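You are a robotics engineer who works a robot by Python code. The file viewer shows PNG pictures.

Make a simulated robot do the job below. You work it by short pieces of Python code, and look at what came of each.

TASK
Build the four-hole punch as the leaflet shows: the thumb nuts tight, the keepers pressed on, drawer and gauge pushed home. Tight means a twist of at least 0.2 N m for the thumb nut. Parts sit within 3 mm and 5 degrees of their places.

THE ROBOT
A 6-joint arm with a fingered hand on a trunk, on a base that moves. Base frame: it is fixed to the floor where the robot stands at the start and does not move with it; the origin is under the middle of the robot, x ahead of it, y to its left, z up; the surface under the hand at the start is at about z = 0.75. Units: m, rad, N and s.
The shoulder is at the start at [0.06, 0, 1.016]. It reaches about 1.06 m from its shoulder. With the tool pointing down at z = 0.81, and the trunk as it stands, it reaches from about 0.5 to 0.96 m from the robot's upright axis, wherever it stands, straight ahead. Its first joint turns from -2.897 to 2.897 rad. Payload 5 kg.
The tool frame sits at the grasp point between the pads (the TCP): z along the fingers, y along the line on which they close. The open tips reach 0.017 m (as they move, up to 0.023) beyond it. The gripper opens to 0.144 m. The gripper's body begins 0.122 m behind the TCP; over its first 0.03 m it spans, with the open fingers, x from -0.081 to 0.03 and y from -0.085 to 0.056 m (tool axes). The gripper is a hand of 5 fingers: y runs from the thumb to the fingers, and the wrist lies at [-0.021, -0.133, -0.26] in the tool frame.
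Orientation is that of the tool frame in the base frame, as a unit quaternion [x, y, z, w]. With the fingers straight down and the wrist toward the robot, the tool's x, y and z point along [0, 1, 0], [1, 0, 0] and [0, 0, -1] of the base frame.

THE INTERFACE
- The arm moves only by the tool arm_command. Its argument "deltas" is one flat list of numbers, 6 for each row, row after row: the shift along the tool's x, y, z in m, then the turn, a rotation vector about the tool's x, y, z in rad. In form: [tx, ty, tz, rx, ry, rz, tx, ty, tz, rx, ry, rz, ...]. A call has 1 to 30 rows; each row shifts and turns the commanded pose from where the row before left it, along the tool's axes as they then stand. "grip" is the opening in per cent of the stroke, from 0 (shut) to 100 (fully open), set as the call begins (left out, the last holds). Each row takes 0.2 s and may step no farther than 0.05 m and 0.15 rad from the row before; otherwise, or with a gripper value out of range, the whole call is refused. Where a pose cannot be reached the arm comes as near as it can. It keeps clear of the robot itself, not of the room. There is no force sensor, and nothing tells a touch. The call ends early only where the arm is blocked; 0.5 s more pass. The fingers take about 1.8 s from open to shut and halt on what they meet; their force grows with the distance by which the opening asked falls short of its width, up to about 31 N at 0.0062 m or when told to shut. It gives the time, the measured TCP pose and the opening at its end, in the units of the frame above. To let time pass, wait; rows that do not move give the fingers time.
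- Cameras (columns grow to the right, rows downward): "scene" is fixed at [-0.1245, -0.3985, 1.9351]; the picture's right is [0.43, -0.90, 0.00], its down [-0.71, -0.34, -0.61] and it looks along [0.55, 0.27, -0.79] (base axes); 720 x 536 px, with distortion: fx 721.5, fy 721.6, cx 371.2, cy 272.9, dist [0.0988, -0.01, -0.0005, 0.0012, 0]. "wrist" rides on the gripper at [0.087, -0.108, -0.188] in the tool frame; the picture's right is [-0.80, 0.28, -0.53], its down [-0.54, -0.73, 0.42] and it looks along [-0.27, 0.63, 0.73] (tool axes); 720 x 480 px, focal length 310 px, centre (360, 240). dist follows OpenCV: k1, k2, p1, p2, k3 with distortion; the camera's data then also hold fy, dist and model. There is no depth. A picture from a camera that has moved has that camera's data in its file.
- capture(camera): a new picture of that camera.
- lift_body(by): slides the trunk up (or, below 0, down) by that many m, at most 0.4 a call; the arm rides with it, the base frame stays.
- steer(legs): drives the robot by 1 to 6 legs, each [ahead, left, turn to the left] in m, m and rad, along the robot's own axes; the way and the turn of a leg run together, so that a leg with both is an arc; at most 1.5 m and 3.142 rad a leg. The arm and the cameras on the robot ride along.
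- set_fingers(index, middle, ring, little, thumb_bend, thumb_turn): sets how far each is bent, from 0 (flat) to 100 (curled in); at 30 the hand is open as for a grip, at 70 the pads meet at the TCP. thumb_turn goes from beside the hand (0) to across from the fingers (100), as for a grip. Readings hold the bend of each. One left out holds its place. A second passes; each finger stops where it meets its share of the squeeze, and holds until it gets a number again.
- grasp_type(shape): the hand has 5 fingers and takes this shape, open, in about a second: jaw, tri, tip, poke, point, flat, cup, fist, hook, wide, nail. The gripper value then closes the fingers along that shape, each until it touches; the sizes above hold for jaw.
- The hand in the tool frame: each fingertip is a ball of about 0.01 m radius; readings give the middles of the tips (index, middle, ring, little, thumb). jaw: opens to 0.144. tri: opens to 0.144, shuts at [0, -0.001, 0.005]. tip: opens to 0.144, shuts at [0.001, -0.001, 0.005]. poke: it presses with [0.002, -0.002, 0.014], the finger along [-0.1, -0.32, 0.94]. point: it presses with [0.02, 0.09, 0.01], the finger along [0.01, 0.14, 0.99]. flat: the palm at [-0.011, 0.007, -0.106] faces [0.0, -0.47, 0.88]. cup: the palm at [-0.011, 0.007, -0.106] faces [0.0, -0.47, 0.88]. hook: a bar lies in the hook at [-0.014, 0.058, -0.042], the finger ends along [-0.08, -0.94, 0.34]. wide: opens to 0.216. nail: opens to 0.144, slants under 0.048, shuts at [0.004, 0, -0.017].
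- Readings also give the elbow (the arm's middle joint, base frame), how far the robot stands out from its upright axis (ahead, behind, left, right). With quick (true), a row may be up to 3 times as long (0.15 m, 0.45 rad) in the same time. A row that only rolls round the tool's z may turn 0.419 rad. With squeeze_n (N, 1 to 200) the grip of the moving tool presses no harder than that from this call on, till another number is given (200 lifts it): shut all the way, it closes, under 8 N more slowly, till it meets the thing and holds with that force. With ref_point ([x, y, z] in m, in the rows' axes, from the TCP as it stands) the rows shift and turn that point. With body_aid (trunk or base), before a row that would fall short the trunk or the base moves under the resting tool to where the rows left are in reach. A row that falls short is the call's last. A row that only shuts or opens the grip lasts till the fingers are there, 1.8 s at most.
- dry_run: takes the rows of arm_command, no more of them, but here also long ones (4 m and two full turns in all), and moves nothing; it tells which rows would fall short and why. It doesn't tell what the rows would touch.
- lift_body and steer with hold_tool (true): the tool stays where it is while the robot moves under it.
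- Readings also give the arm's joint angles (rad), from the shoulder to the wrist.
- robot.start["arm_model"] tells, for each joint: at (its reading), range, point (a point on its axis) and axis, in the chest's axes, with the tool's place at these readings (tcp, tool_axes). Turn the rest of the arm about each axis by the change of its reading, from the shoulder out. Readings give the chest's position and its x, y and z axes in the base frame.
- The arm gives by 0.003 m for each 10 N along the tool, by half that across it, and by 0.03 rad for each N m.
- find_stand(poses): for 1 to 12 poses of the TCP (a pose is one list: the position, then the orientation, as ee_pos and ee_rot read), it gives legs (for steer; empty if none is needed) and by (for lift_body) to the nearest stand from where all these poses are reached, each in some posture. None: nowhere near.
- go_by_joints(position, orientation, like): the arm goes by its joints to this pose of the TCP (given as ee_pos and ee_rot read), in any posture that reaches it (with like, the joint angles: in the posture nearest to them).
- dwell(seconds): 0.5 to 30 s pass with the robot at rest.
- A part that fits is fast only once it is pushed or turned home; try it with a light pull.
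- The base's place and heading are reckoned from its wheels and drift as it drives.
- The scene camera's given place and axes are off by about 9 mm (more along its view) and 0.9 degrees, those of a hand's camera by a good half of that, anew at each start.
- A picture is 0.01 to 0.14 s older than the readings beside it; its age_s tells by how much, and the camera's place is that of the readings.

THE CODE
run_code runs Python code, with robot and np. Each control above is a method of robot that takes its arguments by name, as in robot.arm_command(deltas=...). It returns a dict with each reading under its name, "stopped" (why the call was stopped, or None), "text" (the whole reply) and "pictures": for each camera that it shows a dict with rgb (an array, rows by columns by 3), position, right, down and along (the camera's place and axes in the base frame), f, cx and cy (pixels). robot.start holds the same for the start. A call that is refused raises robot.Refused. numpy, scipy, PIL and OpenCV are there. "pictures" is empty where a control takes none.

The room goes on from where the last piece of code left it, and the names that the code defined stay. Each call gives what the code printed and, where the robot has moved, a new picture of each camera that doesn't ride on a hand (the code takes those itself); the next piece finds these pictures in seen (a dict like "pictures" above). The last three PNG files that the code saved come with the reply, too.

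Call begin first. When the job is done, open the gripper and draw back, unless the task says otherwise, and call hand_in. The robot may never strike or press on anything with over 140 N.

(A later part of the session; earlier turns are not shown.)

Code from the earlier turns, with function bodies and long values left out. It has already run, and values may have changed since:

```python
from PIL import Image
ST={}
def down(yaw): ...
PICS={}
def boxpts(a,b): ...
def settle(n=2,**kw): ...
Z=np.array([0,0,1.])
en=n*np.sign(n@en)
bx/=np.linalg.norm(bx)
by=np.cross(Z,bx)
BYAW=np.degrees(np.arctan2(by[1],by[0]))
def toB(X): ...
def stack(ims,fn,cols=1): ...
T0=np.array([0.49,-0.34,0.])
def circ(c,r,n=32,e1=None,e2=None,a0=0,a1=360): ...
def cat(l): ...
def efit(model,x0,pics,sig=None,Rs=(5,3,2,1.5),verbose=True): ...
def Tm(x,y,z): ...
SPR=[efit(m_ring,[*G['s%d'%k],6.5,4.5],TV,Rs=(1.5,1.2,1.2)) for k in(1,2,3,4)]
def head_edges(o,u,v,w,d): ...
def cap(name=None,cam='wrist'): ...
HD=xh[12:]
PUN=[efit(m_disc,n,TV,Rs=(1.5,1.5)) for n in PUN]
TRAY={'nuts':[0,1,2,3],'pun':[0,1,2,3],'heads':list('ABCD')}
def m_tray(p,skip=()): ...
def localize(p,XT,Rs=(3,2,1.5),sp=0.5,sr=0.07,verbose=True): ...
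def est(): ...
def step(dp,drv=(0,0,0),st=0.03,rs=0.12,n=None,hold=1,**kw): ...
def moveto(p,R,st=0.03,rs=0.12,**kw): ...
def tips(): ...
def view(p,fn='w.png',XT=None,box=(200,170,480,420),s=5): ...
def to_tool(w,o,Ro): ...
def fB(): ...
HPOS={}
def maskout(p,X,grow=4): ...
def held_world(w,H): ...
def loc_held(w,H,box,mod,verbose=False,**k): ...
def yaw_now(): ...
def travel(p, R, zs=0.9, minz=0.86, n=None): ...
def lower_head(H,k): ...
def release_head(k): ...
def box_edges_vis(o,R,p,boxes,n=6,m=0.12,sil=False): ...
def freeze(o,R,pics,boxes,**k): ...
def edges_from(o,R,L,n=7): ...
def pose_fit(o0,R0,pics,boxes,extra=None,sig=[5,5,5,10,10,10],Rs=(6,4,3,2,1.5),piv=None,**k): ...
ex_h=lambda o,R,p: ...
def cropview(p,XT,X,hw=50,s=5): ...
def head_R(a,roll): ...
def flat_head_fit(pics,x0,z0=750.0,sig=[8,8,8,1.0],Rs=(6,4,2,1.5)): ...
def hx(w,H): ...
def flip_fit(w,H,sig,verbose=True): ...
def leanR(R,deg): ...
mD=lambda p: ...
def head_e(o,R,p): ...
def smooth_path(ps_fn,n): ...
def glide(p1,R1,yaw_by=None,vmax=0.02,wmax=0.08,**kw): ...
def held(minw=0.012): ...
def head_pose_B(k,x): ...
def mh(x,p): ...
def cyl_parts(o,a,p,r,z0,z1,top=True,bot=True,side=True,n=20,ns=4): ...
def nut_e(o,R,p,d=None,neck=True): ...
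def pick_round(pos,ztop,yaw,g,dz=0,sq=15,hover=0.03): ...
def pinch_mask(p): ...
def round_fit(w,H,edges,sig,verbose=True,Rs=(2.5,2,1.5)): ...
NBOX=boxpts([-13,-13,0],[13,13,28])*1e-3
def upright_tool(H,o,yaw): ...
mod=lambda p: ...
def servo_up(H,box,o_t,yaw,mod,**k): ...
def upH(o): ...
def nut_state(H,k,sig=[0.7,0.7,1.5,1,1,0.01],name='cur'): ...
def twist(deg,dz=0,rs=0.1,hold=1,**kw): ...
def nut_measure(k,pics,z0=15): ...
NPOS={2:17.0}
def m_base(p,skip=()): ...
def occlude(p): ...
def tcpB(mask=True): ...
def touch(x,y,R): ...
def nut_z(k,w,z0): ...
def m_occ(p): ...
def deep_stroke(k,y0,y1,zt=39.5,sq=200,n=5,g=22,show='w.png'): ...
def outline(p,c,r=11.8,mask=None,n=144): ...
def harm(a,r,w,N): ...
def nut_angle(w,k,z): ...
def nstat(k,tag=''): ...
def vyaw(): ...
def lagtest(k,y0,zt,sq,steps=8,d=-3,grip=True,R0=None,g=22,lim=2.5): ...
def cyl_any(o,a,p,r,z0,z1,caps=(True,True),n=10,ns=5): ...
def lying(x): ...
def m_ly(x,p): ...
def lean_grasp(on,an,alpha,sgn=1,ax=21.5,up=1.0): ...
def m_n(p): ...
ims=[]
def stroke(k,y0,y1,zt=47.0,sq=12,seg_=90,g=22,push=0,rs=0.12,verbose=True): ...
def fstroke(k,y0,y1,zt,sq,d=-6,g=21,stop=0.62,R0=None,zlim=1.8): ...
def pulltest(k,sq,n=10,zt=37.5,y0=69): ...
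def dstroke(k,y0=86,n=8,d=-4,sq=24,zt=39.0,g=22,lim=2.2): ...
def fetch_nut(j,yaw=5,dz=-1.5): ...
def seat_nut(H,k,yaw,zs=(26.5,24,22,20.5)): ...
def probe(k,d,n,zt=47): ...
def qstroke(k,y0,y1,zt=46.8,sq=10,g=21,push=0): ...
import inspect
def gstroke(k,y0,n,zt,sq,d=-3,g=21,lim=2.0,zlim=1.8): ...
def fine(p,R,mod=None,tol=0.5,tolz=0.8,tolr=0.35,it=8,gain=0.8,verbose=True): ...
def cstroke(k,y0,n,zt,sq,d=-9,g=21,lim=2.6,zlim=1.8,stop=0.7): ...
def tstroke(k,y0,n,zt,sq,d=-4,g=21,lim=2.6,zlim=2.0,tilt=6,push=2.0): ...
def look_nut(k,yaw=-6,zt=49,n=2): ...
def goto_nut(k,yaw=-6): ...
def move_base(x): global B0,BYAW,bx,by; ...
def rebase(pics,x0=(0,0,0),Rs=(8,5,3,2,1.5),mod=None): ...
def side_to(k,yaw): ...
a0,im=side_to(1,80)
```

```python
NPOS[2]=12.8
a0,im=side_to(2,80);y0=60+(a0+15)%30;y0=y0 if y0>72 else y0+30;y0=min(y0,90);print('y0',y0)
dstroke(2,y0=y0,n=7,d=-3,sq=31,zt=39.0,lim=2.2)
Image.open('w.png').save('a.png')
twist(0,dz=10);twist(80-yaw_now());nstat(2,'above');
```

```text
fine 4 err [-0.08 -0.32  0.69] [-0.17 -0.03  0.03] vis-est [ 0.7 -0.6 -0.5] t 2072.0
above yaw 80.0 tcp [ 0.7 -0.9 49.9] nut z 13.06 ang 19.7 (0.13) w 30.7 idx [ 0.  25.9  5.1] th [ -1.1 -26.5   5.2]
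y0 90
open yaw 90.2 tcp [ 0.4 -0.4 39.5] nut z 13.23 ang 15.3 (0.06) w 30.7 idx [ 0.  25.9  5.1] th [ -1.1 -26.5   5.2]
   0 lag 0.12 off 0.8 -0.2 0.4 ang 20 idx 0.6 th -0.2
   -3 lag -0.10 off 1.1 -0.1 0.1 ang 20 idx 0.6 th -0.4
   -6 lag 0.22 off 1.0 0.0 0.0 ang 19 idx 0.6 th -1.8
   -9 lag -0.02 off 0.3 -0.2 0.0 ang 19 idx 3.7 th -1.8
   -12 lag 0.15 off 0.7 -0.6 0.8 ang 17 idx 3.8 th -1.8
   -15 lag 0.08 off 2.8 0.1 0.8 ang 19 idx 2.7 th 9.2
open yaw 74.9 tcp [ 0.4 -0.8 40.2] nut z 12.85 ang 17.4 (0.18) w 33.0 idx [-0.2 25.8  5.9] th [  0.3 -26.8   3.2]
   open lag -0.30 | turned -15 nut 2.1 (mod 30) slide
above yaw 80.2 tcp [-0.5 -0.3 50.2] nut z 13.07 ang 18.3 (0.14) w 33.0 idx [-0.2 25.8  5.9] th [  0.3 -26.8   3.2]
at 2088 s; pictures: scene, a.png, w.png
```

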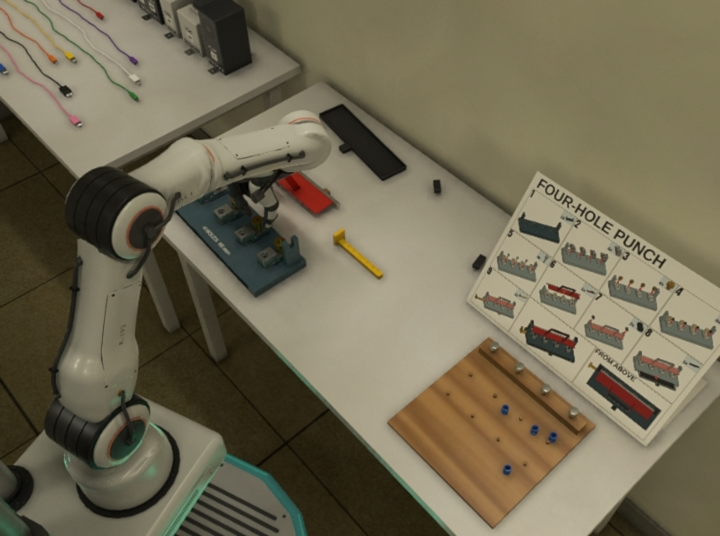

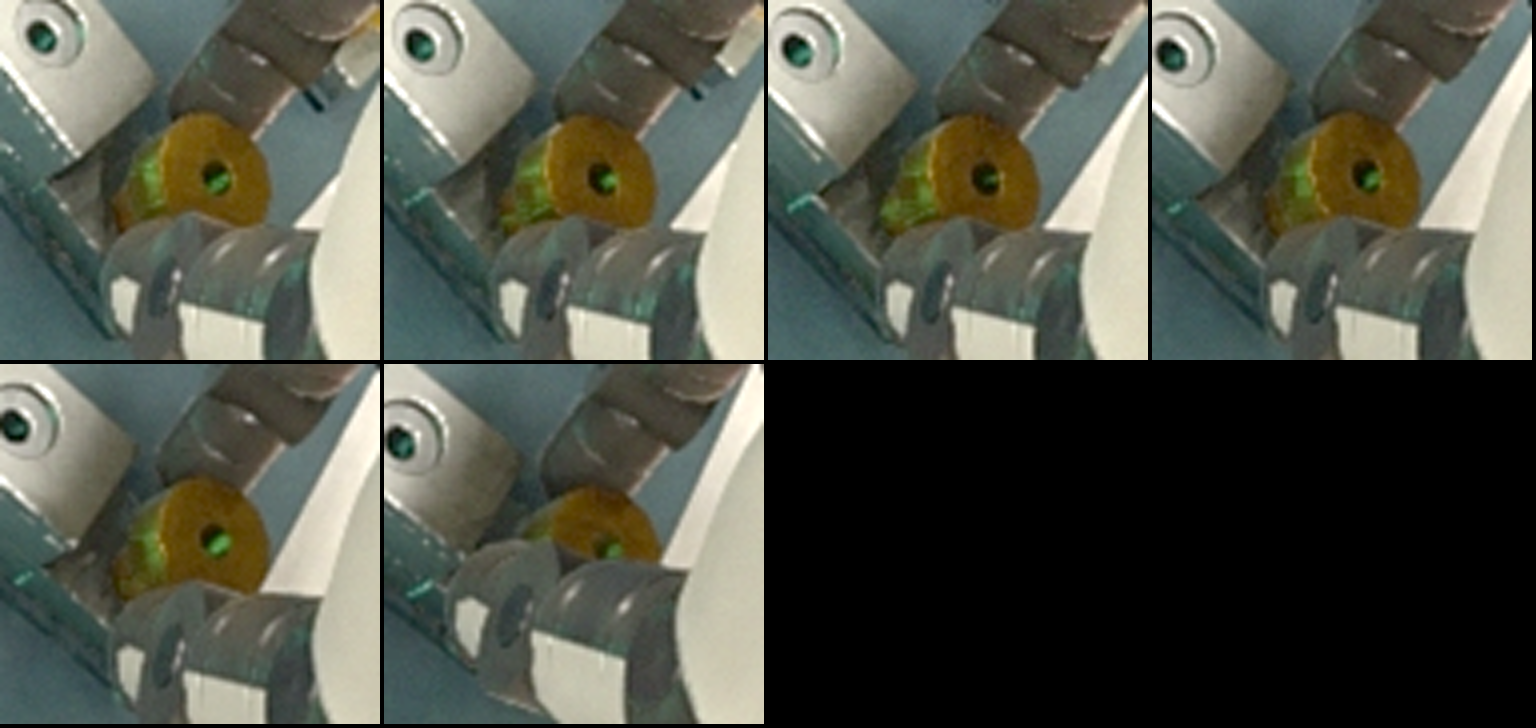

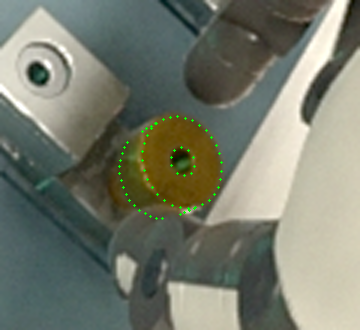

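```python
def dstroke2(k,y0,n=7,d=-3,sq=31,zt=39.0,g=22,lim=2.2,ox=-1.0):
    xk=-120+80*k;c=fB()(xk,41,zt)+down(y0)[:,0]*ox*1e-3;settle(1,grip=g)
    dy=y0-((yaw_now()+210)%360-210)
    if abs(dy)>1: twist(dy,rs=0.15,hold=0)
    fine(c,down(y0),m_occ,tol=0.4,tolz=0.6,tolr=0.5,it=8,verbose=False)
    z,im,t=nstat(k,'open');NPOS[k]=z;ya=PICS['cur']['yaw'];a0=PICS['cur']['ang']
    settle(1,grip=0,squeeze_n=sq);settle(1);why=None;ims=[]
    for i in range(n+1):
        if i: twist(d,hold=2)
        y,t=vyaw();t=t-[xk,41,zt];lag=y-(ya+d*i);ft=np.array(ST['fingertips'])*1e3;w=PICS['cur']
        tt=w['Rt'].T@(bx*t[0]+by*t[1]);print('   %d lag %.2f off %.1f %.1f %.1f ang %.0f idx %.1f th %.1f'%(d*i,lag,tt[0],tt[1],t[2],nut_angle(w,k,z)[0],ft[0,0],ft[4,0]))
        ims.append(view(w,box=(305,260,400,350),s=4))
        if np.linalg.norm(t[:2])>lim or ST['gripper_width']<0.010 or abs(ft[4,0])>6: why='slide';break
    settle(1,grip=g);settle(1);z,im,t=nstat(k,'open')
    print('   open lag %.2f'%(PICS['cur']['yaw']-(ya+d*i)),'| turned',d*i,'nut %.1f (mod 30)'%((PICS['cur']['ang']-a0+15)%30-15),why);stack(ims,'a.png',4)
    return why
dstroke2(2,93,n=8,ox=-0.7,lim=2.6)
twist(0,dz=10);twist(80-yaw_now());nstat(2,'above');
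```

```text
open yaw 93.0 tcp [ 0.2  0.6 39.8] nut z 12.97 ang 15.5 (0.13) w 33.0 idx [-0.2 25.8  5.9] th [  0.3 -26.8   3.2]
   0 lag -0.01 off -1.0 0.1 0.8 ang 17 idx 2.6 th 0.1
   -3 lag 0.09 off -0.9 0.1 1.1 ang 18 idx 2.6 th 0.1
   -6 lag 0.27 off -1.0 0.2 1.0 ang 19 idx 2.6 th -0.6
   -9 lag 0.04 off 0.1 0.4 1.3 ang 19 idx 0.9 th -2.3
   -12 lag 0.24 off 0.3 0.6 0.5 ang 15 idx 0.9 th -2.3
   -15 lag 0.32 off -0.3 -0.1 1.5 ang 15 idx 2.9 th -2.3
   -18 lag 0.42 off -0.6 -0.1 1.3 ang 11 idx 2.9 th -1.6
   -21 lag 0.61 off -1.1 0.1 1.4 ang 7 idx 3.6 th -0.1
   -24 lag 0.23 off -1.2 0.1 0.7 ang 7 idx 3.6 th -0.1
open yaw 68.6 tcp [ 0.5  0.6 40.2] nut z 12.44 ang 4.0 (0.12) w 32.4 idx [-0.1 26.   6.3] th [ -0.3 -27.6   3.9]
   open lag -0.42 | turned -24 nut -11.5 (mod 30) None
above yaw 80.4 tcp [-0.1  0.5 50.8] nut z 12.97 ang 5.1 (0.07) w 32.4 idx [-0.1 26.   6.3] th [ -0.3 -27.6   3.9]
at 2102 s; pictures: scene, a.png, w.png
```

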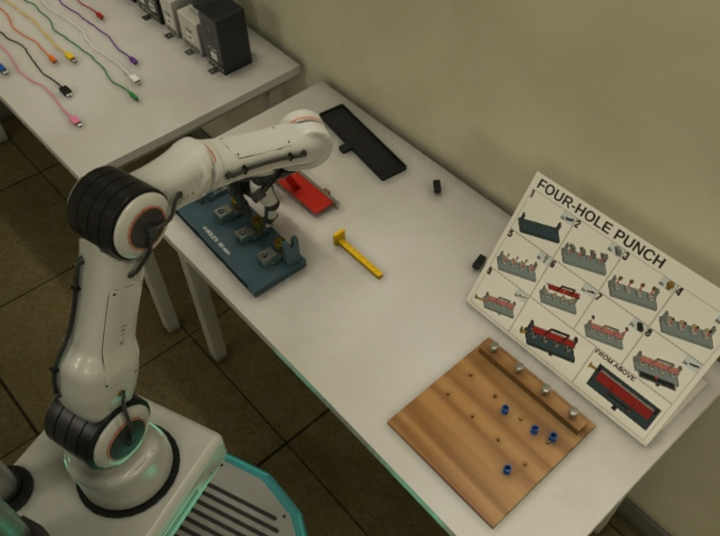

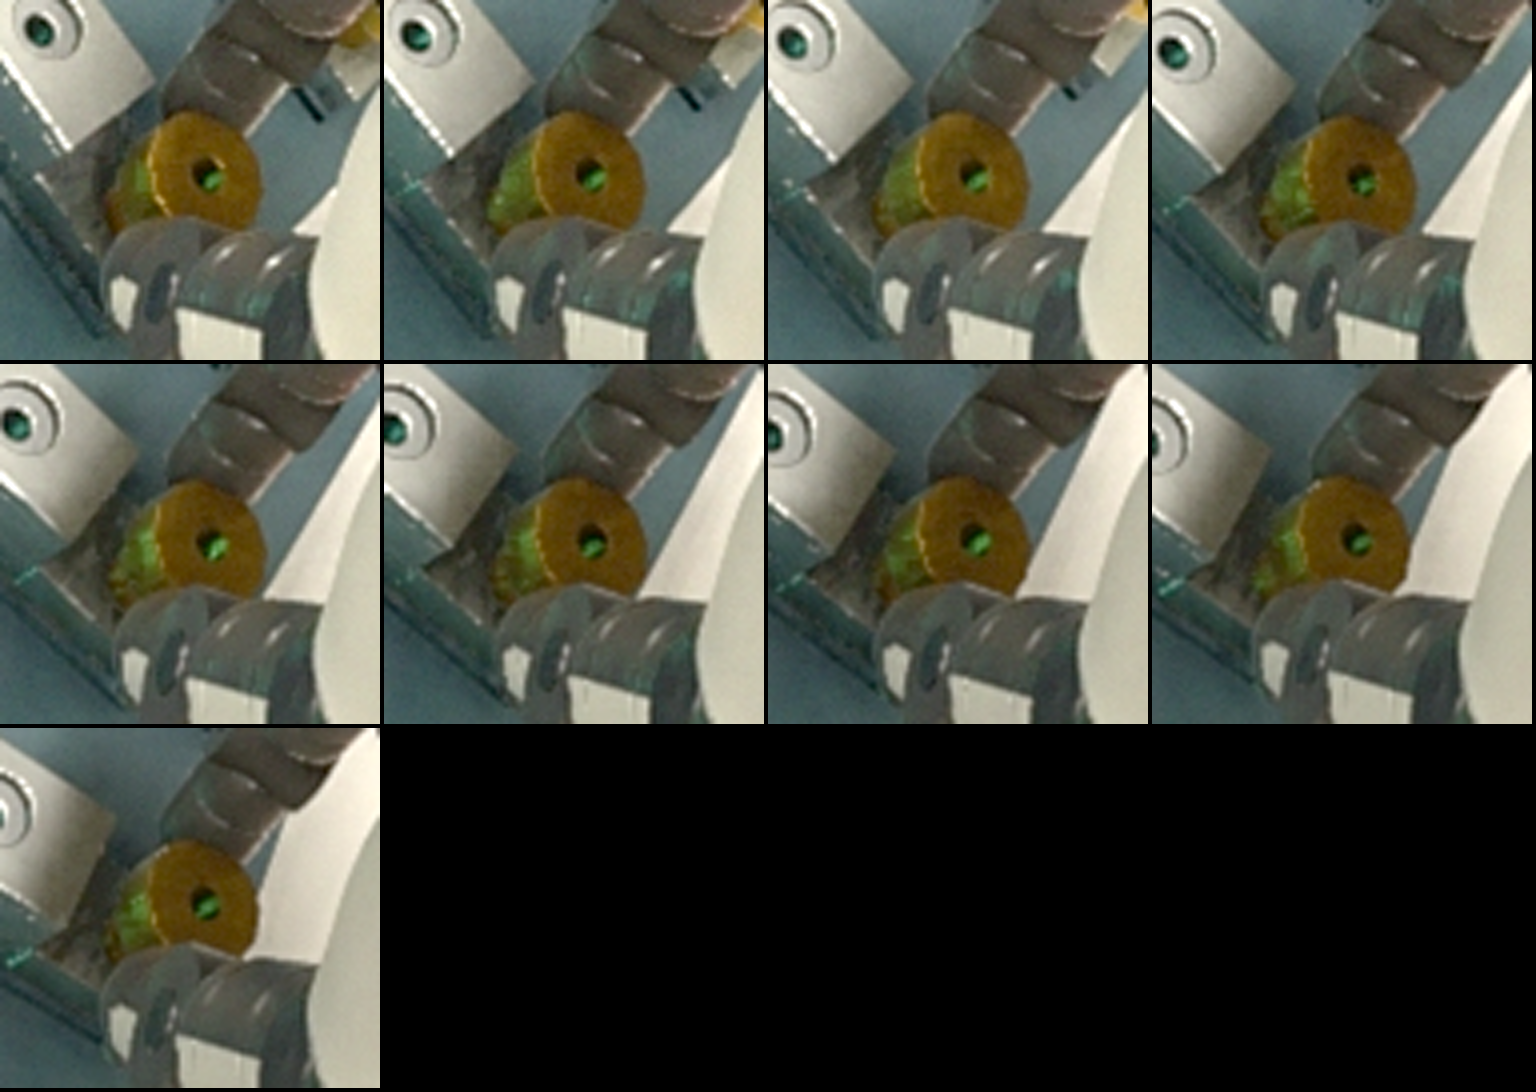

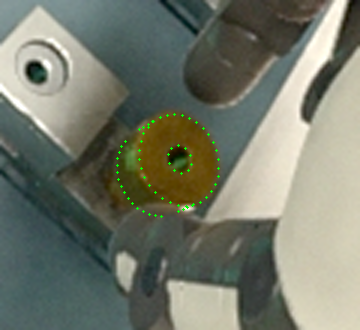

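```python
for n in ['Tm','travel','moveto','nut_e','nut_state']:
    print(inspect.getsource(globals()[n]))
print(SPR,PUN,NBOX, list(PICS.keys()))
ex=Tm(1000,0,0)-Tm(0,0,0);ey=Tm(0,1000,0)-Tm(0,0,0);TYAW=np.degrees(np.arctan2(ey[1],ey[0]));print(TYAW)
p,R=est();glide(np.r_[p[:2],0.885],R,vmax=0.015)
settle(1,grip=14)
travel(Tm(63.2,-28.3,815),down(TYAW+25),zs=0.885);moveto(Tm(63.2,-28.3,815),down(TYAW+25))
w=cap('s0');localize(w,m_tray(w))
def spr_e(o,R,p): return cat(cyl_parts(o,R[:,2],p,6.25,0,19,n=20)+[circ(o+R[:,2]*0.019,0.00435,12,R[:,0],R[:,1])])
view(w,'a.png',XT=cat([spr_e(Tm(s[0],s[1],757.8),np.eye(3),w) for s in SPR]),box=(200,120,440,400),s=5);
```

```text
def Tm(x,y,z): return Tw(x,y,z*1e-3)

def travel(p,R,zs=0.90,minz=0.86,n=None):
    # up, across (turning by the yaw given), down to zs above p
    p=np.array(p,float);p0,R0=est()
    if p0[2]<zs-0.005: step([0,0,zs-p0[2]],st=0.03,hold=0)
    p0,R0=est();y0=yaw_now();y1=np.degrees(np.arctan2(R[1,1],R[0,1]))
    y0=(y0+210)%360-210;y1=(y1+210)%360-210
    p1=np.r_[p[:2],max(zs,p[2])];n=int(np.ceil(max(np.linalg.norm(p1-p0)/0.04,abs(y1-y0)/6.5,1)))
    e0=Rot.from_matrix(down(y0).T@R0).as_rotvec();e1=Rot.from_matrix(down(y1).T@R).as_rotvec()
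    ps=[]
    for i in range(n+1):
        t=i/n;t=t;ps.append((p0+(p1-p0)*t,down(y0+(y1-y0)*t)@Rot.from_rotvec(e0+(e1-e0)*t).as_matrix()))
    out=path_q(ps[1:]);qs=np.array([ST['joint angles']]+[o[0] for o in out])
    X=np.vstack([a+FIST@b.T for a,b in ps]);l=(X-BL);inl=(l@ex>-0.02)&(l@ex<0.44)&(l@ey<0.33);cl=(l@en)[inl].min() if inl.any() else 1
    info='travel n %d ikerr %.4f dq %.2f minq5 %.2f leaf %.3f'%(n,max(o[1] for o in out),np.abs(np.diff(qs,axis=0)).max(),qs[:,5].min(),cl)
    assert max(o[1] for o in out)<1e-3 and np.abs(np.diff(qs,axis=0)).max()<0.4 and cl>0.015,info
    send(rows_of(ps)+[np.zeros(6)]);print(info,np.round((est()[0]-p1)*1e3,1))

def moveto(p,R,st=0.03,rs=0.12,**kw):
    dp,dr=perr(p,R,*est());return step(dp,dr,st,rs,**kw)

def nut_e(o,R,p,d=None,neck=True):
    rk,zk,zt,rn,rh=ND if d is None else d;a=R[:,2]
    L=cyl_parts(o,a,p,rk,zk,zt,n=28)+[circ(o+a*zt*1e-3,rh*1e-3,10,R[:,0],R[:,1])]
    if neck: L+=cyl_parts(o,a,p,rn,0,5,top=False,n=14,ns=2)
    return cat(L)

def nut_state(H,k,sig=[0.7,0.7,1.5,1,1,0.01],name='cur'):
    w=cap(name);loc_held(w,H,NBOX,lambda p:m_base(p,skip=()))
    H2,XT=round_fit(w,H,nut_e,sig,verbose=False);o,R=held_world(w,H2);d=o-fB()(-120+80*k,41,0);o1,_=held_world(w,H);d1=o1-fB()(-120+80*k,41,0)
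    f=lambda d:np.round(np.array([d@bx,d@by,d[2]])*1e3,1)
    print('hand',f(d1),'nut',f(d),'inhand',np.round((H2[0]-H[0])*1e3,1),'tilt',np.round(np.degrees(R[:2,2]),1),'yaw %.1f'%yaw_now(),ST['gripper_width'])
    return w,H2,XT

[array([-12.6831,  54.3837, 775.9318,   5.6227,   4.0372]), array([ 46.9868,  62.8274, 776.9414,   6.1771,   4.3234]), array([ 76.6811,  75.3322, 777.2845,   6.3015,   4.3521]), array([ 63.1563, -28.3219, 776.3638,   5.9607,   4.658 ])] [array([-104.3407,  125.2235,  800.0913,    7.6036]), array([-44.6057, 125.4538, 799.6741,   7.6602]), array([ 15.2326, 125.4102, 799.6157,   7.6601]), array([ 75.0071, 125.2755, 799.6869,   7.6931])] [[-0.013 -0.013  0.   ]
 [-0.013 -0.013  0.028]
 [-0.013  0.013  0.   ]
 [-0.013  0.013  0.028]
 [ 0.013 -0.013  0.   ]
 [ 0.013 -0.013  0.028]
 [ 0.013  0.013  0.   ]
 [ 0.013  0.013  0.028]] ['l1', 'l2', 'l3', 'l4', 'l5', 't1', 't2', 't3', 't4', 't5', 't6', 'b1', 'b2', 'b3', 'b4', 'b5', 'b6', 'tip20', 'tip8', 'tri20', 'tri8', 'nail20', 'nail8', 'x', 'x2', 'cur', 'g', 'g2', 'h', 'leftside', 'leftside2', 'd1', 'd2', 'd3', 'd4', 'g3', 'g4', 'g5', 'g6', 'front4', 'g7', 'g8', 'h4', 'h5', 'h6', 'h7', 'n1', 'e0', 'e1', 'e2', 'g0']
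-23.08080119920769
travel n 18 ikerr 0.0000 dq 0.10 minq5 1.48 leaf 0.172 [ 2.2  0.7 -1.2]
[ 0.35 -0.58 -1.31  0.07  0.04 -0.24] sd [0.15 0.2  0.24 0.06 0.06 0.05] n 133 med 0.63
at 2111 s; pictures: scene, a.png
```

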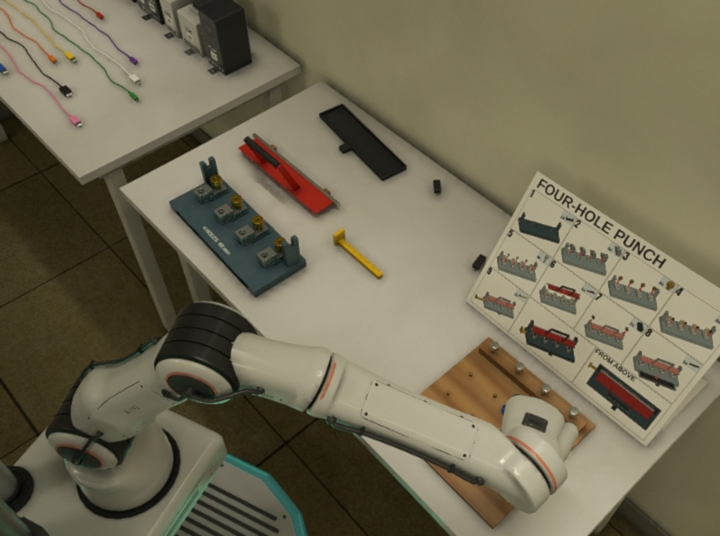

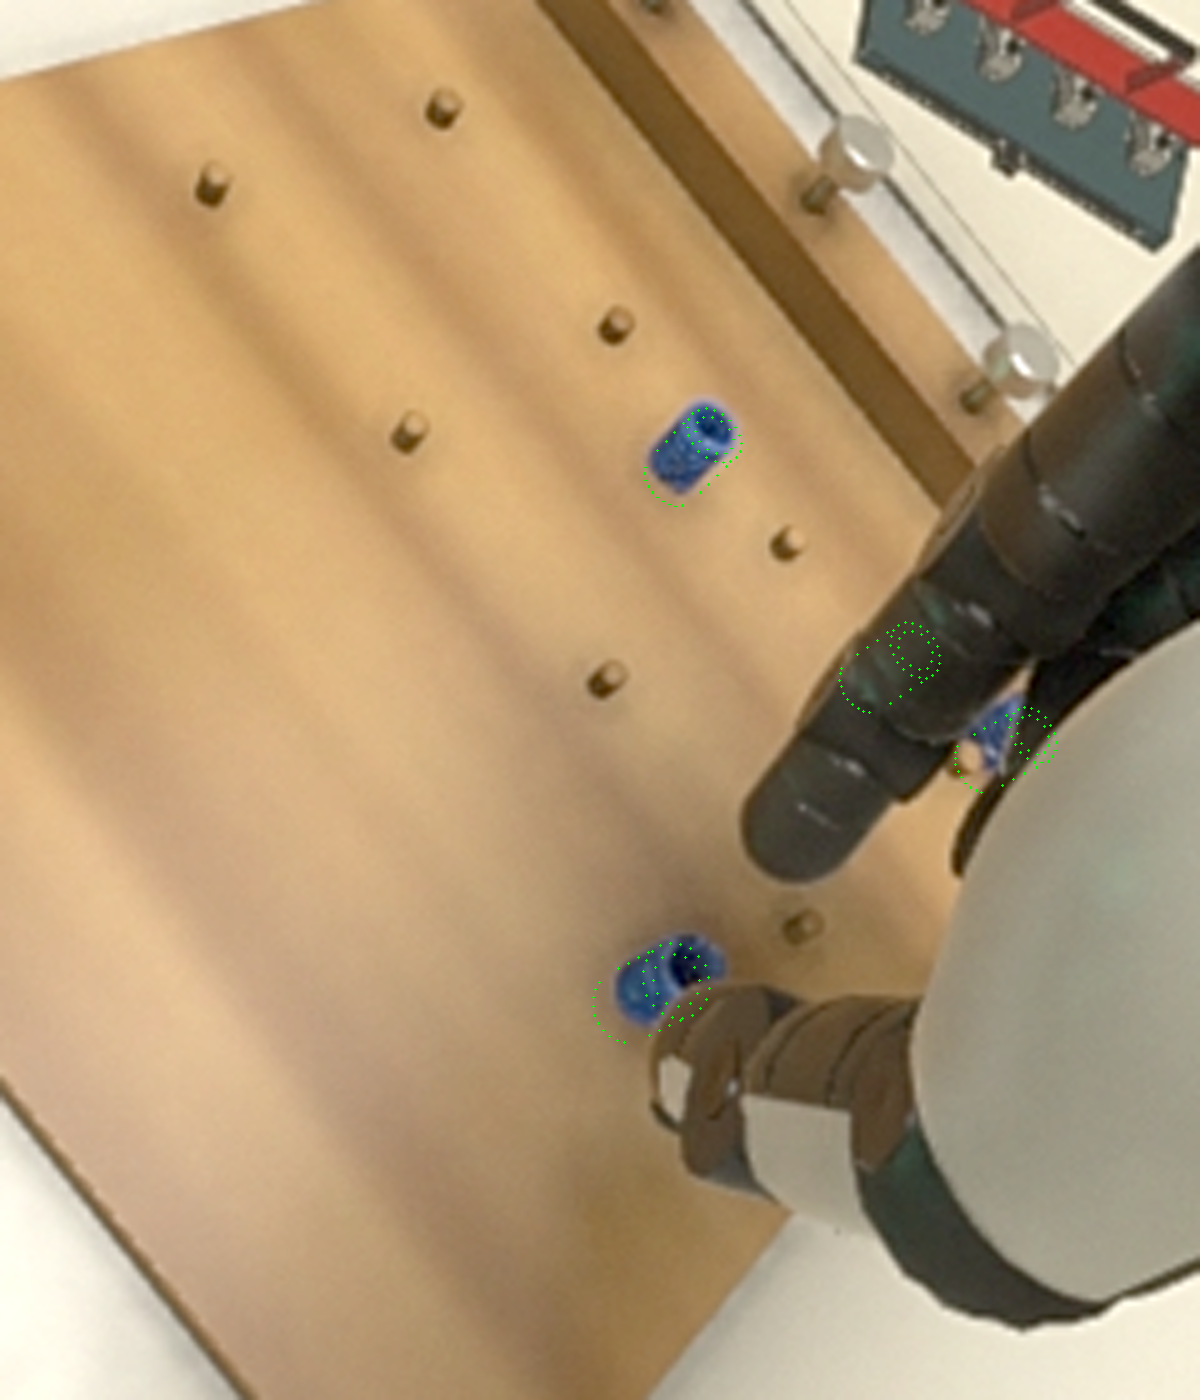

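```python
TYAW=-21.304082311579144
ty=np.array([np.cos(np.radians(TYAW)),np.sin(np.radians(TYAW)),0]);tx=np.cross(ty,Z)
def Tw(x,y,z): return T0+1e-3*(x*tx+y*ty)+z*Z
def toT(X): d=np.array(X)-T0;return np.array([d@tx*1e3,d@ty*1e3,d[...,2]*1e3]).T
ex=np.cross(Z,en);ex/=np.linalg.norm(ex);ey=np.cross(en,ex);print(tx,ex,ey)
w=PICS['s0'];localize(w,m_tray(w))
ps=[w]
for nm,pos,yw in(('s1',(110,10,812),TYAW+10),('s2',(120,45,825),TYAW+50)):
    glide(Tm(*pos),down(yw));w=cap(nm);localize(w,m_tray(w));ps.append(w)
ims=[view(w,XT=cat([spr_e(Tm(s[0],s[1],757.8),np.eye(3),w) for s in SPR]),box=(190,130,390,390),s=3) for w in ps];stack(ims,'w.png',3)
```

```text
[-0.3633 -0.9317  0.    ] [-0.3637 -0.9315  0.    ] [ 0.4663 -0.1821  0.8657]
[-0.16 -0.63 -0.76  0.08  0.11 -0.06] sd [0.08 0.12 0.16 0.05 0.05 0.03] n 160 med 0.19
[-0.83 -0.09 -0.81  0.03  0.09 -0.04] sd [0.08 0.09 0.14 0.04 0.06 0.03] n 190 med 0.17
Traceback (most recent call last):
  File "code143", line 9, in <module>
    glide(Tm(*pos),down(yw));w=cap(nm);localize(w,m_tray(w));ps.append(w)
    ~~~~~^^^^^^^^^^^^^^^^^^^
  File "code62", line 14, in glide
    assert e<1e-3 and dq<0.4,('glide',e,dq)
           ^^^^^^^^^^^^^^^^^
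AssertionError: ('glide', np.float64(0.01743774500512399), np.float64(0.3223352038633011))
at 2112 s; pictures: scene
```

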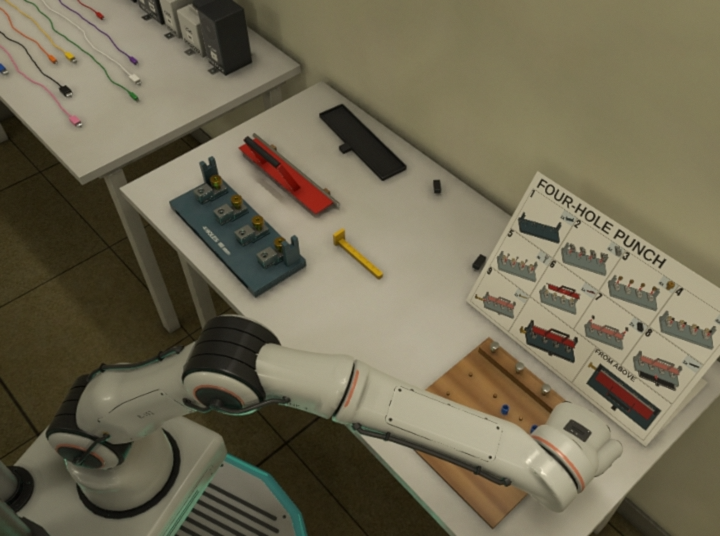

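```python
glide(Tm(115,40,820),down(TYAW-25));w=cap('s2');localize(w,m_tray(w));ps.append(w)
def spr_e(o,R,p,d=None):
    r,h,ri=SD if d is None else d
    return cat(cyl_parts(o,R[:,2],p,r,0,h,n=20)+[circ(o+R[:,2]*h*1e-3,ri*1e-3,12,R[:,0],R[:,1])])
def model(x,p): return cat([spr_e(Tm(x[2*i],x[2*i+1],757.8),np.eye(3),p,x[8:]) for i in range(4)])
x=efit(model,np.r_[np.array(SPR)[:,:2].ravel(),6.2,19,4.3],ps,sig=[2]*8+[1,2,1],Rs=(3,2,1.5))
SP=x[:8].reshape(4,2);SD=x[8:]
ims=[view(w,XT=model(x,w),box=(230,170,380,360),s=4) for w in ps];stack(ims,'w.png',3)
```

```text
[-1.97 -0.44 -1.17  0.01  0.01 -0.06] sd [0.13 0.12 0.18 0.06 0.06 0.04] n 139 med 0.11
[-12.84  54.76  47.2   63.27  76.84  76.26  63.43 -27.61   5.87  18.36   4.68] sd [0.05 0.07 0.07 0.09 0.08 0.1  0.06 0.05 0.03 0.12 0.04] n 473 med 0.36
at 2115 s; pictures: scene, w.png
```

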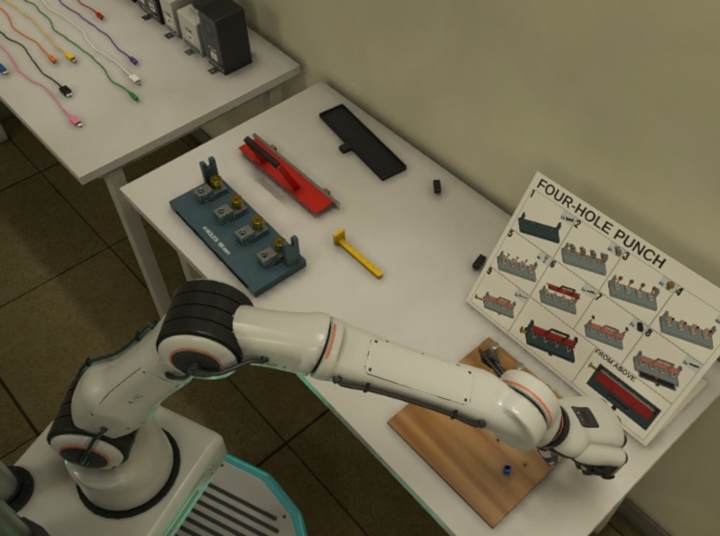

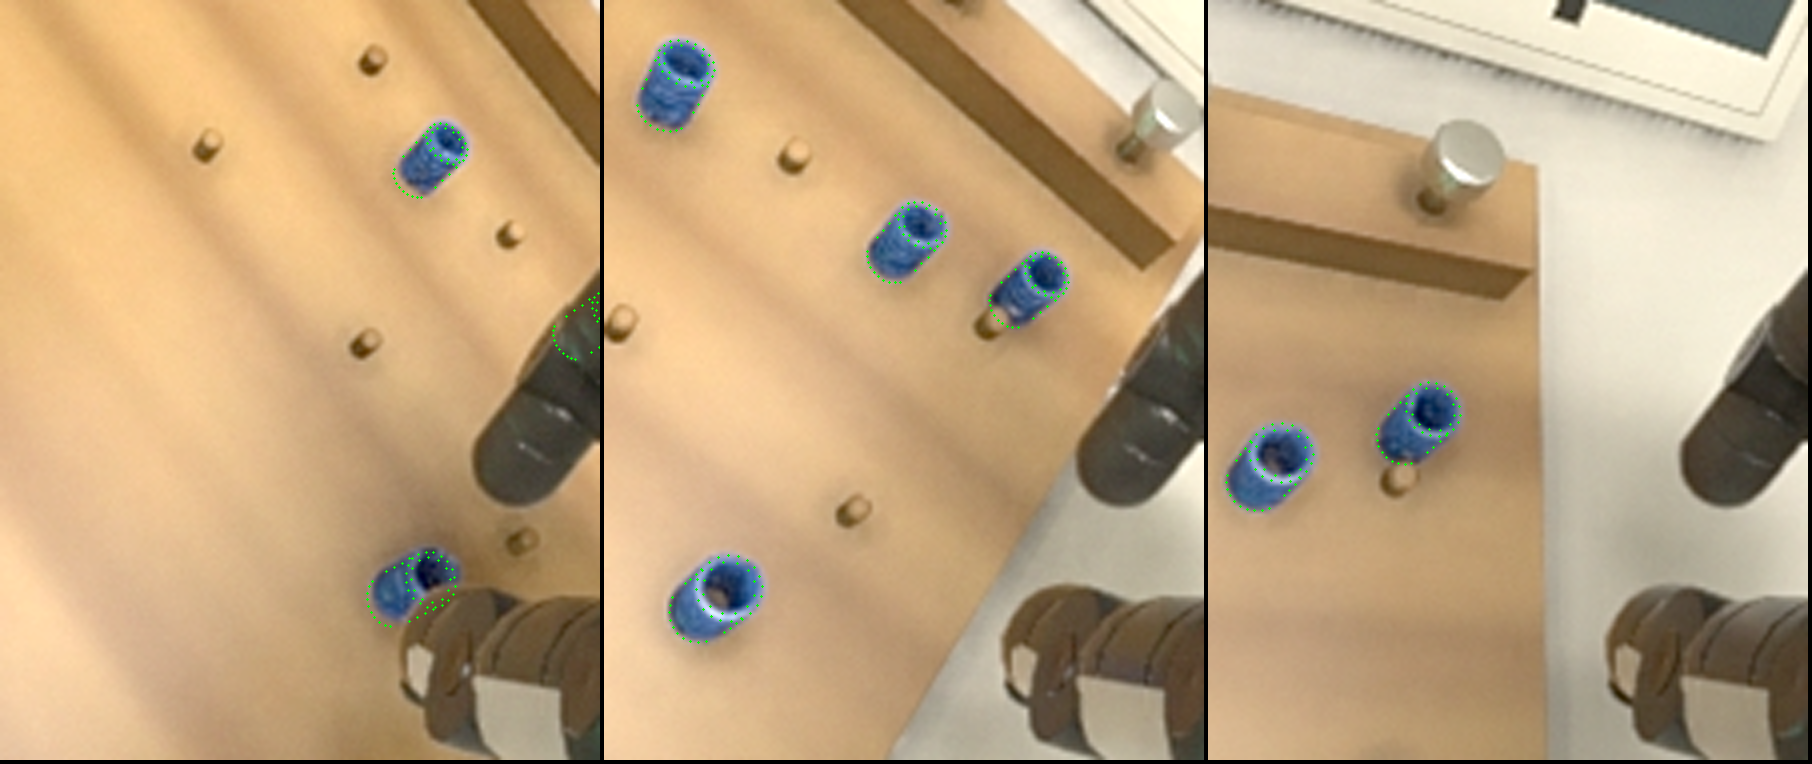

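```python
SD=np.array([6.0,18.4,4.5]);SBOX=boxpts([-7,-7,0],[7,7,19])*1e-3
TRAY['spr']=[0,1,2,3]
def fetch_spring(j,yaw,sq=6,zt=776.9,g=14):
    on=Tm(*SP[j],757.8)
    w0=pick_round(on,zt*1e-3,yaw,g,dz=0,sq=sq);TRAY['spr'].remove(j);print('w',ST['gripper_width'],tips())
    Hb=to_tool(w0,on,np.eye(3));Hb=upH(Hb[0]);Hb2,X0=round_fit(w0,Hb,spr_e,[1,1,0.1,.2,.2,0.01],verbose=False)
    w1=cap('g1')
    step([0,0,0.012],st=0.003,hold=2);w2=cap('g2')
    H,XT=round_fit(w2,Hb,spr_e,[1,1,0.5,3,3,0.01],verbose=False);print('before',Hb[0]*1e3,Hb2[0]*1e3,'after',H[0]*1e3,np.degrees(H[1][:2,2]),ST['gripper_width'],tips())
    b=(305,255,395,345);stack([view(w0,XT=X0,box=b,s=6),view(w1,box=b,s=6),view(w2,XT=XT,box=b,s=6)],'w.png',3)
    return H
H=fetch_spring(3,TYAW)
```

```text
travel n 4 ikerr 0.0000 dq 0.20 minq5 0.86 leaf 0.134 [-0.1  0.3 -1. ]
fine 2 err [-0.11 -0.06 -0.22] [ 0.28 -0.19  0.1 ] vis-est [-0.9 -0.6 -0.4] t 2119.5
fine 1 err [-0.17 -0.2  -0.05] [-0.32  0.02  0.08] vis-est [-0.9 -0.4 -0.4] t 2121.3
w 0.0068 [[1.4, 12.6, 6.1], [-11.8, -3.5, -81.8], [0.3, -16.1, 3.6]]
before [ 0.3498  0.0586 19.0507] [-0.1792  1.3526 19.0407] after [-0.7613  0.336  19.0096] [ 1.9866 -1.2398] 0.0068 [[1.4, 12.6, 6.1], [-11.7, -2.9, -83.4], [0.3, -16.1, 3.6]]
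at 2125 s; pictures: scene, w.png
```

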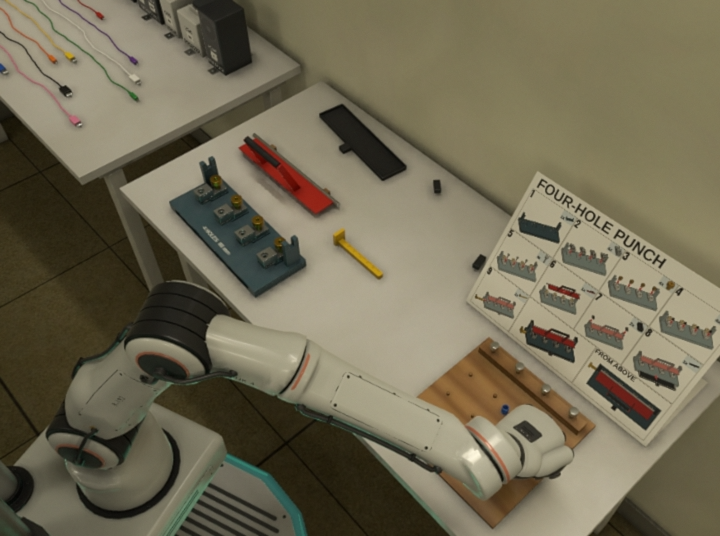

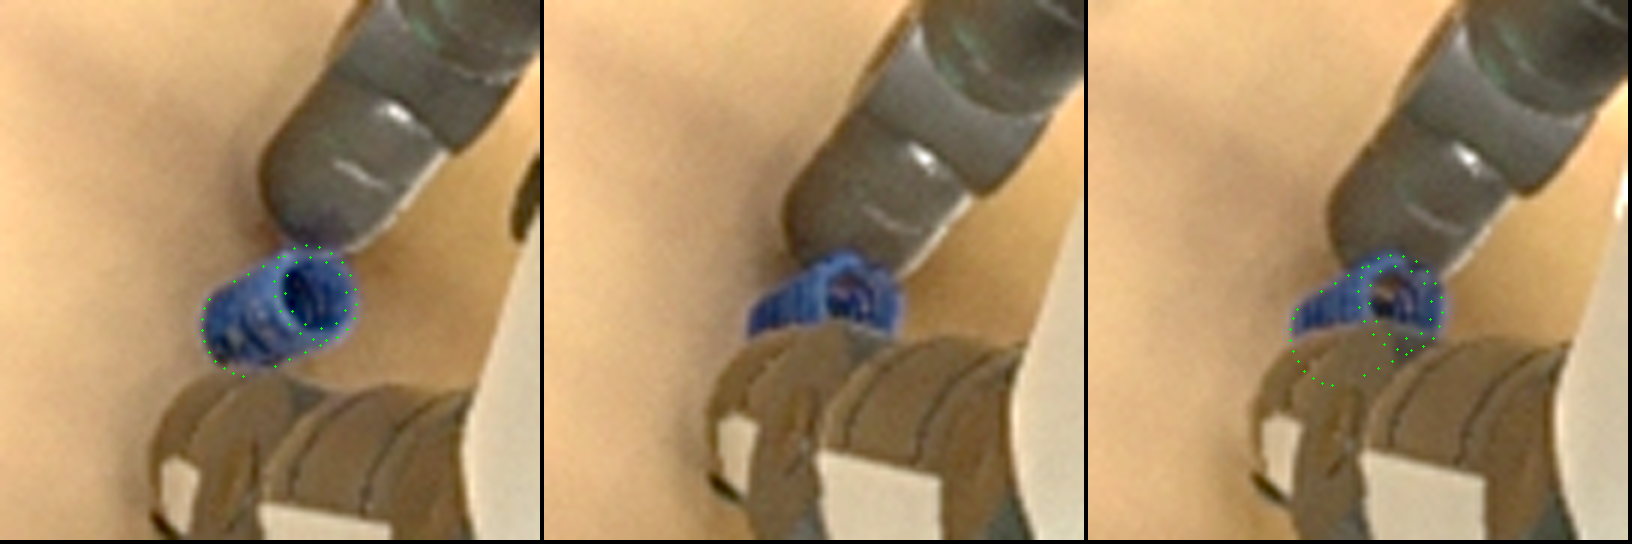

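```python
def carry_to_base(pt,Rt_,minw,yaw1):
    p0,R0=est();glide(np.r_[p0[:2],0.84],R0,vmax=0.01);held(minw)
    glide(Tm(-330,-20,850),R0,vmax=0.03);held(minw)
    glide(Tm(-330,-20,885),Rt_,yaw_by=yaw1-yaw_now(),vmax=0.01,wmax=0.1);held(minw)
    glide(np.r_[pt[:2],0.885],Rt_,vmax=0.03);held(minw)
    glide(pt,Rt_,vmax=0.012);held(minw)
def bore(k):
    o,u,v,w_=HPOS[k];return o+1e-3*(HD[6]*u+HD[1]*w_)
def local_bore(w,k,verbose=True):
    o,u,v,w_=HPOS[k];X=head_edges(o,u,v,w_,HD)
    def model(x,p): return X[0]+1e-3*(x[0]*bx+x[1]*by+x[2]*Z),X[1]
    x=efit(model,[0,0,0],[w],sig=[1.5,1.5,0.05],Rs=(2.5,1.5),verbose=verbose);return x,model(x,w)
print([np.round(toB(bore(k)),1) for k in range(4)])
yaw=BYAW+90
pt,Rt_=upright_tool(H,bore(0)+[0,0,0.014],yaw);carry_to_base(pt,Rt_,0.003,yaw)
w=cap('cur');loc_held(w,H,SBOX,m_occ,verbose=True)
H2,XT=round_fit(w,H,spr_e,[1,1,0.3,3,3,0.01]);x,X2=local_bore(w,0);print(H2[0]*1e3,toB(held_world(w,H2)[0]))
view(w,'w.png',XT=cat([XT,X2]),box=(270,240,410,380),s=7);
```

```text
[array([-120.4,   -0.1,   27.4]), array([-39.5,  -1. ,  28.5]), array([39.4,  0.3, 27.1]), array([119.8,  -0.1,  27.2])]
[-0.56 -0.6   1.28  0.01 -0.04 -0.01] sd [0.14 0.08 0.26 0.06 0.07 0.06] n 82 med 0.28
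[ 0.34  0.15  0.   -0.12  2.34 -0.  ] sd [0.2  0.34 0.29 2.01 0.97 0.01] n 15 med 0.14
[0.51 0.74 0.  ] sd [0.13 0.13 0.05] n 27 med 0.16
[ 0.1482  0.5173 19.0321] [-119.0291   -0.7021   43.3942]
at 2146 s; pictures: scene, w.png
```

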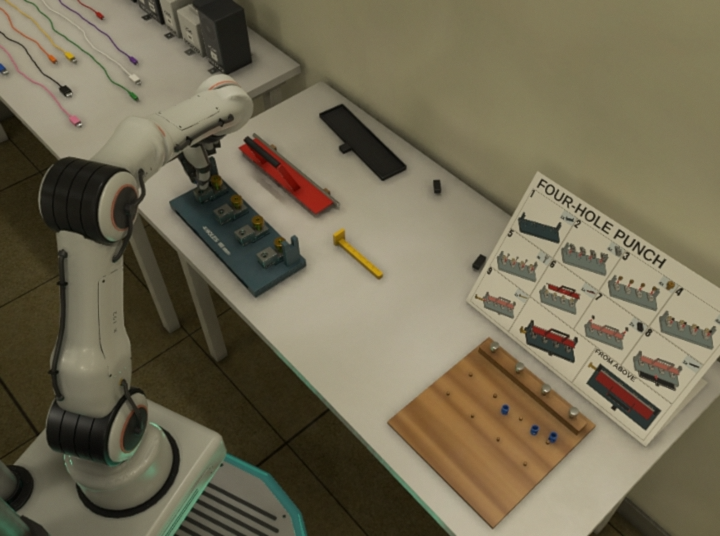

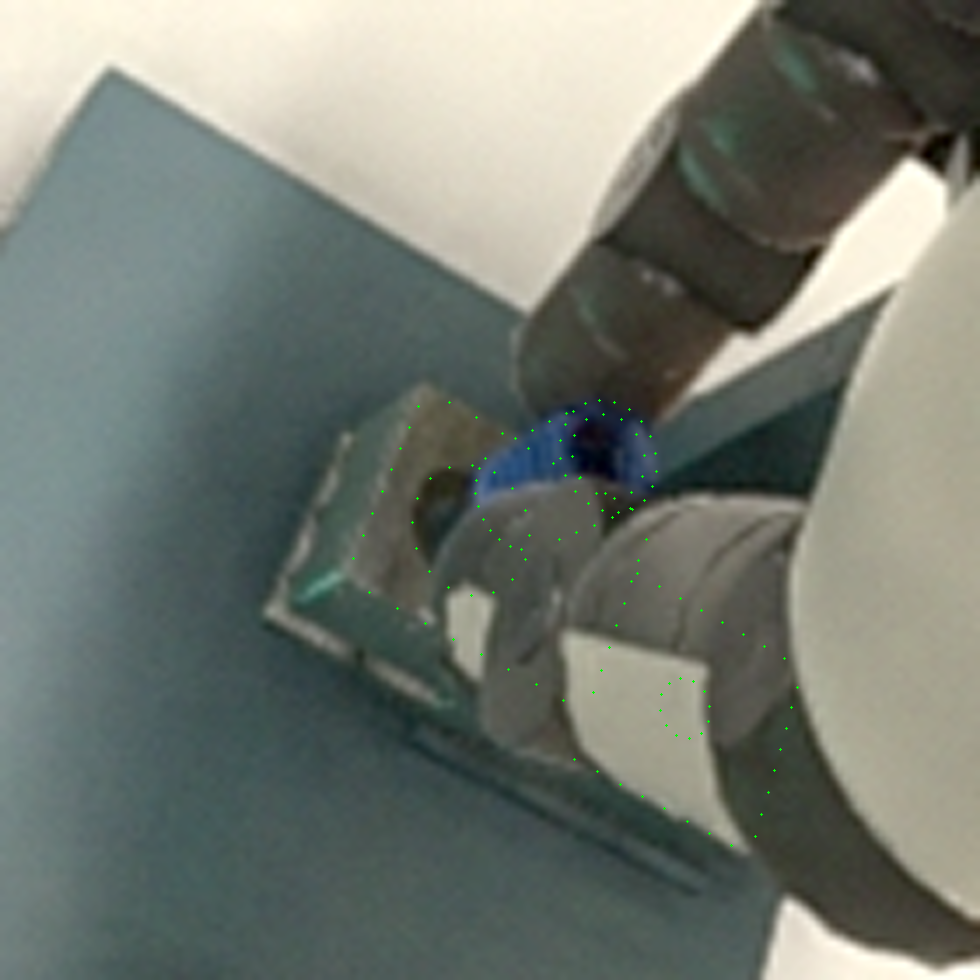

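```python
H=(0.5*(H[0]+H2[0]),H2[1]);H=upH(H[0]+[0.0002,-0.0003,0])
def align_bore(H,box,k,dz,yaw,n=2):
    off=np.zeros(3)
    for i in range(n):
        w=servo_up(H,box,bore(k)+off+[0,0,dz*1e-3],yaw,m_occ,tolz=0.6,it=6)
        m0=w['mask'];o,R=held_world(w,H);w['mask']=pinch_mask(w)&w['mask'];maskout(w,o+box@R.T,1);x,X2=local_bore(w,k);w['mask']=m0
        new=1e-3*(x[0]*bx+x[1]*by)*0.8
        if np.linalg.norm(new-off)<0.0003: off=new;break
        off=new
    return w,off,X2
w,off,X2=align_bore(H,SBOX,0,3,yaw)
view(w,'w.png',XT=cat([spr_e(*held_world(w,H),w),X2]),box=(290,260,400,360),s=8);print(toB(bore(0)+off),toB(held_world(w,H)[0]))
```

```text
servo 5 err B [-0.28 -0.15 -0.16] [-0.05 -0.17 -0.32] t 2149.5
[-0.08  0.68  0.  ] sd [0.51 0.14 0.05] n 9 med 0.11
servo 1 err B [ 0.22 -0.07  0.56] [-0.07 -0.05  0.21] t 2149.9
[0.33 0.57 0.  ] sd [0.36 0.14 0.05] n 13 med 0.20
[-120.112     0.3341   27.3943] [-120.2216    0.3552   30.9507]
at 2150 s; pictures: scene, w.png
```

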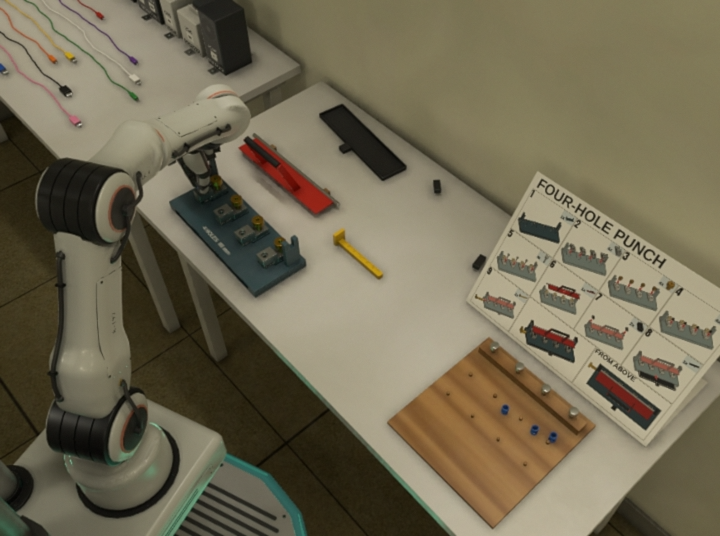

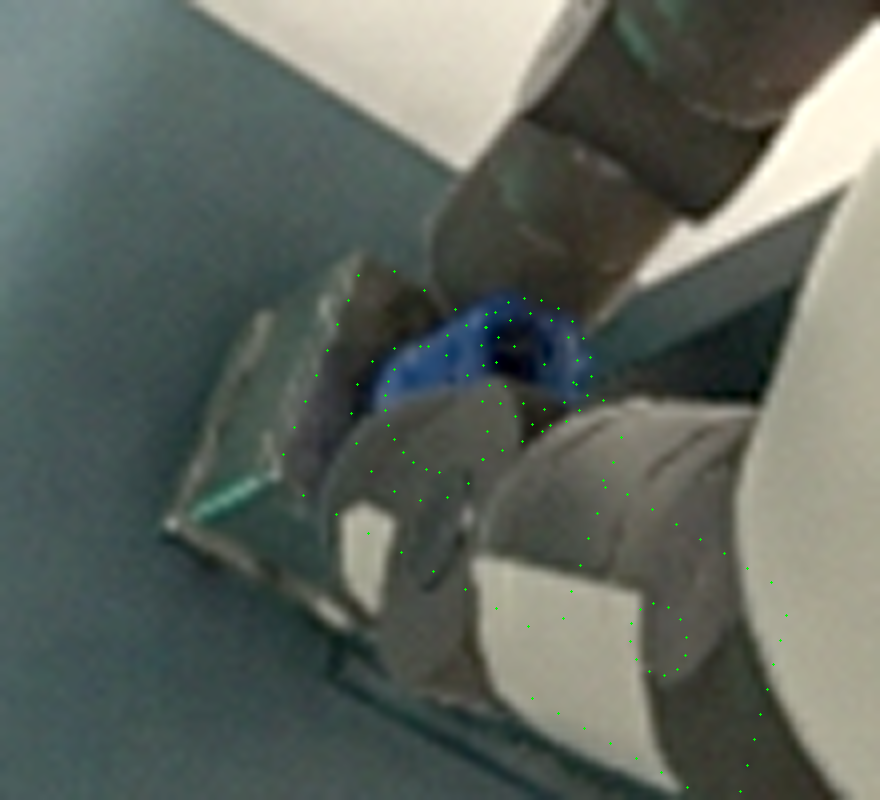

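```python
def drop_in(H,box,k,off,zrel,g=13,edges=None,dxy=(0,0)):
    ims=[];b=(295,255,400,355)
    for zt in zrel:
        w=PICS['cur'];o,_=held_world(w,H);d=bore(k)+off+[0,0,zt*1e-3]-o+1e-3*(dxy[0]*bx+dxy[1]*by);d[:2]*=0.6
        step(d,st=0.002);w=cap('cur');loc_held(w,H,box,m_occ);print('  at',np.round(toB(held_world(w,H)[0])-toB(bore(k)+off),1),ST['gripper_width']);ims.append(view(w,box=b,s=4))
    settle(1,grip=g);settle(2);ims.append(view(cap(),box=b,s=4))
    step([0,0,0.022],st=0.005);w=cap('cur');localize(w,m_occ(w),verbose=False);ims.append(view(w,box=b,s=4))
    return ims
ims=drop_in(H,SBOX,0,off,(1,-0.9),dxy=(0,0.3))
def spring_pose(w,k):
    o0=bore(k)-[0,0,0.004]
    def model(x,p): return spr_e(o0+1e-3*(x[0]*bx+x[1]*by+x[2]*Z),np.eye(3),p)
    x=efit(model,[0,0,0],[w],sig=[1,1,2],Rs=(3,2,1.5));return model(x,w)
stack(ims,'w.png',4)
```

```text
at [ 0.5  0.5 -0. ] 0.006
  at [ 0.3  0.4 -1.4] 0.006
at 2155 s; pictures: scene, w.png
```

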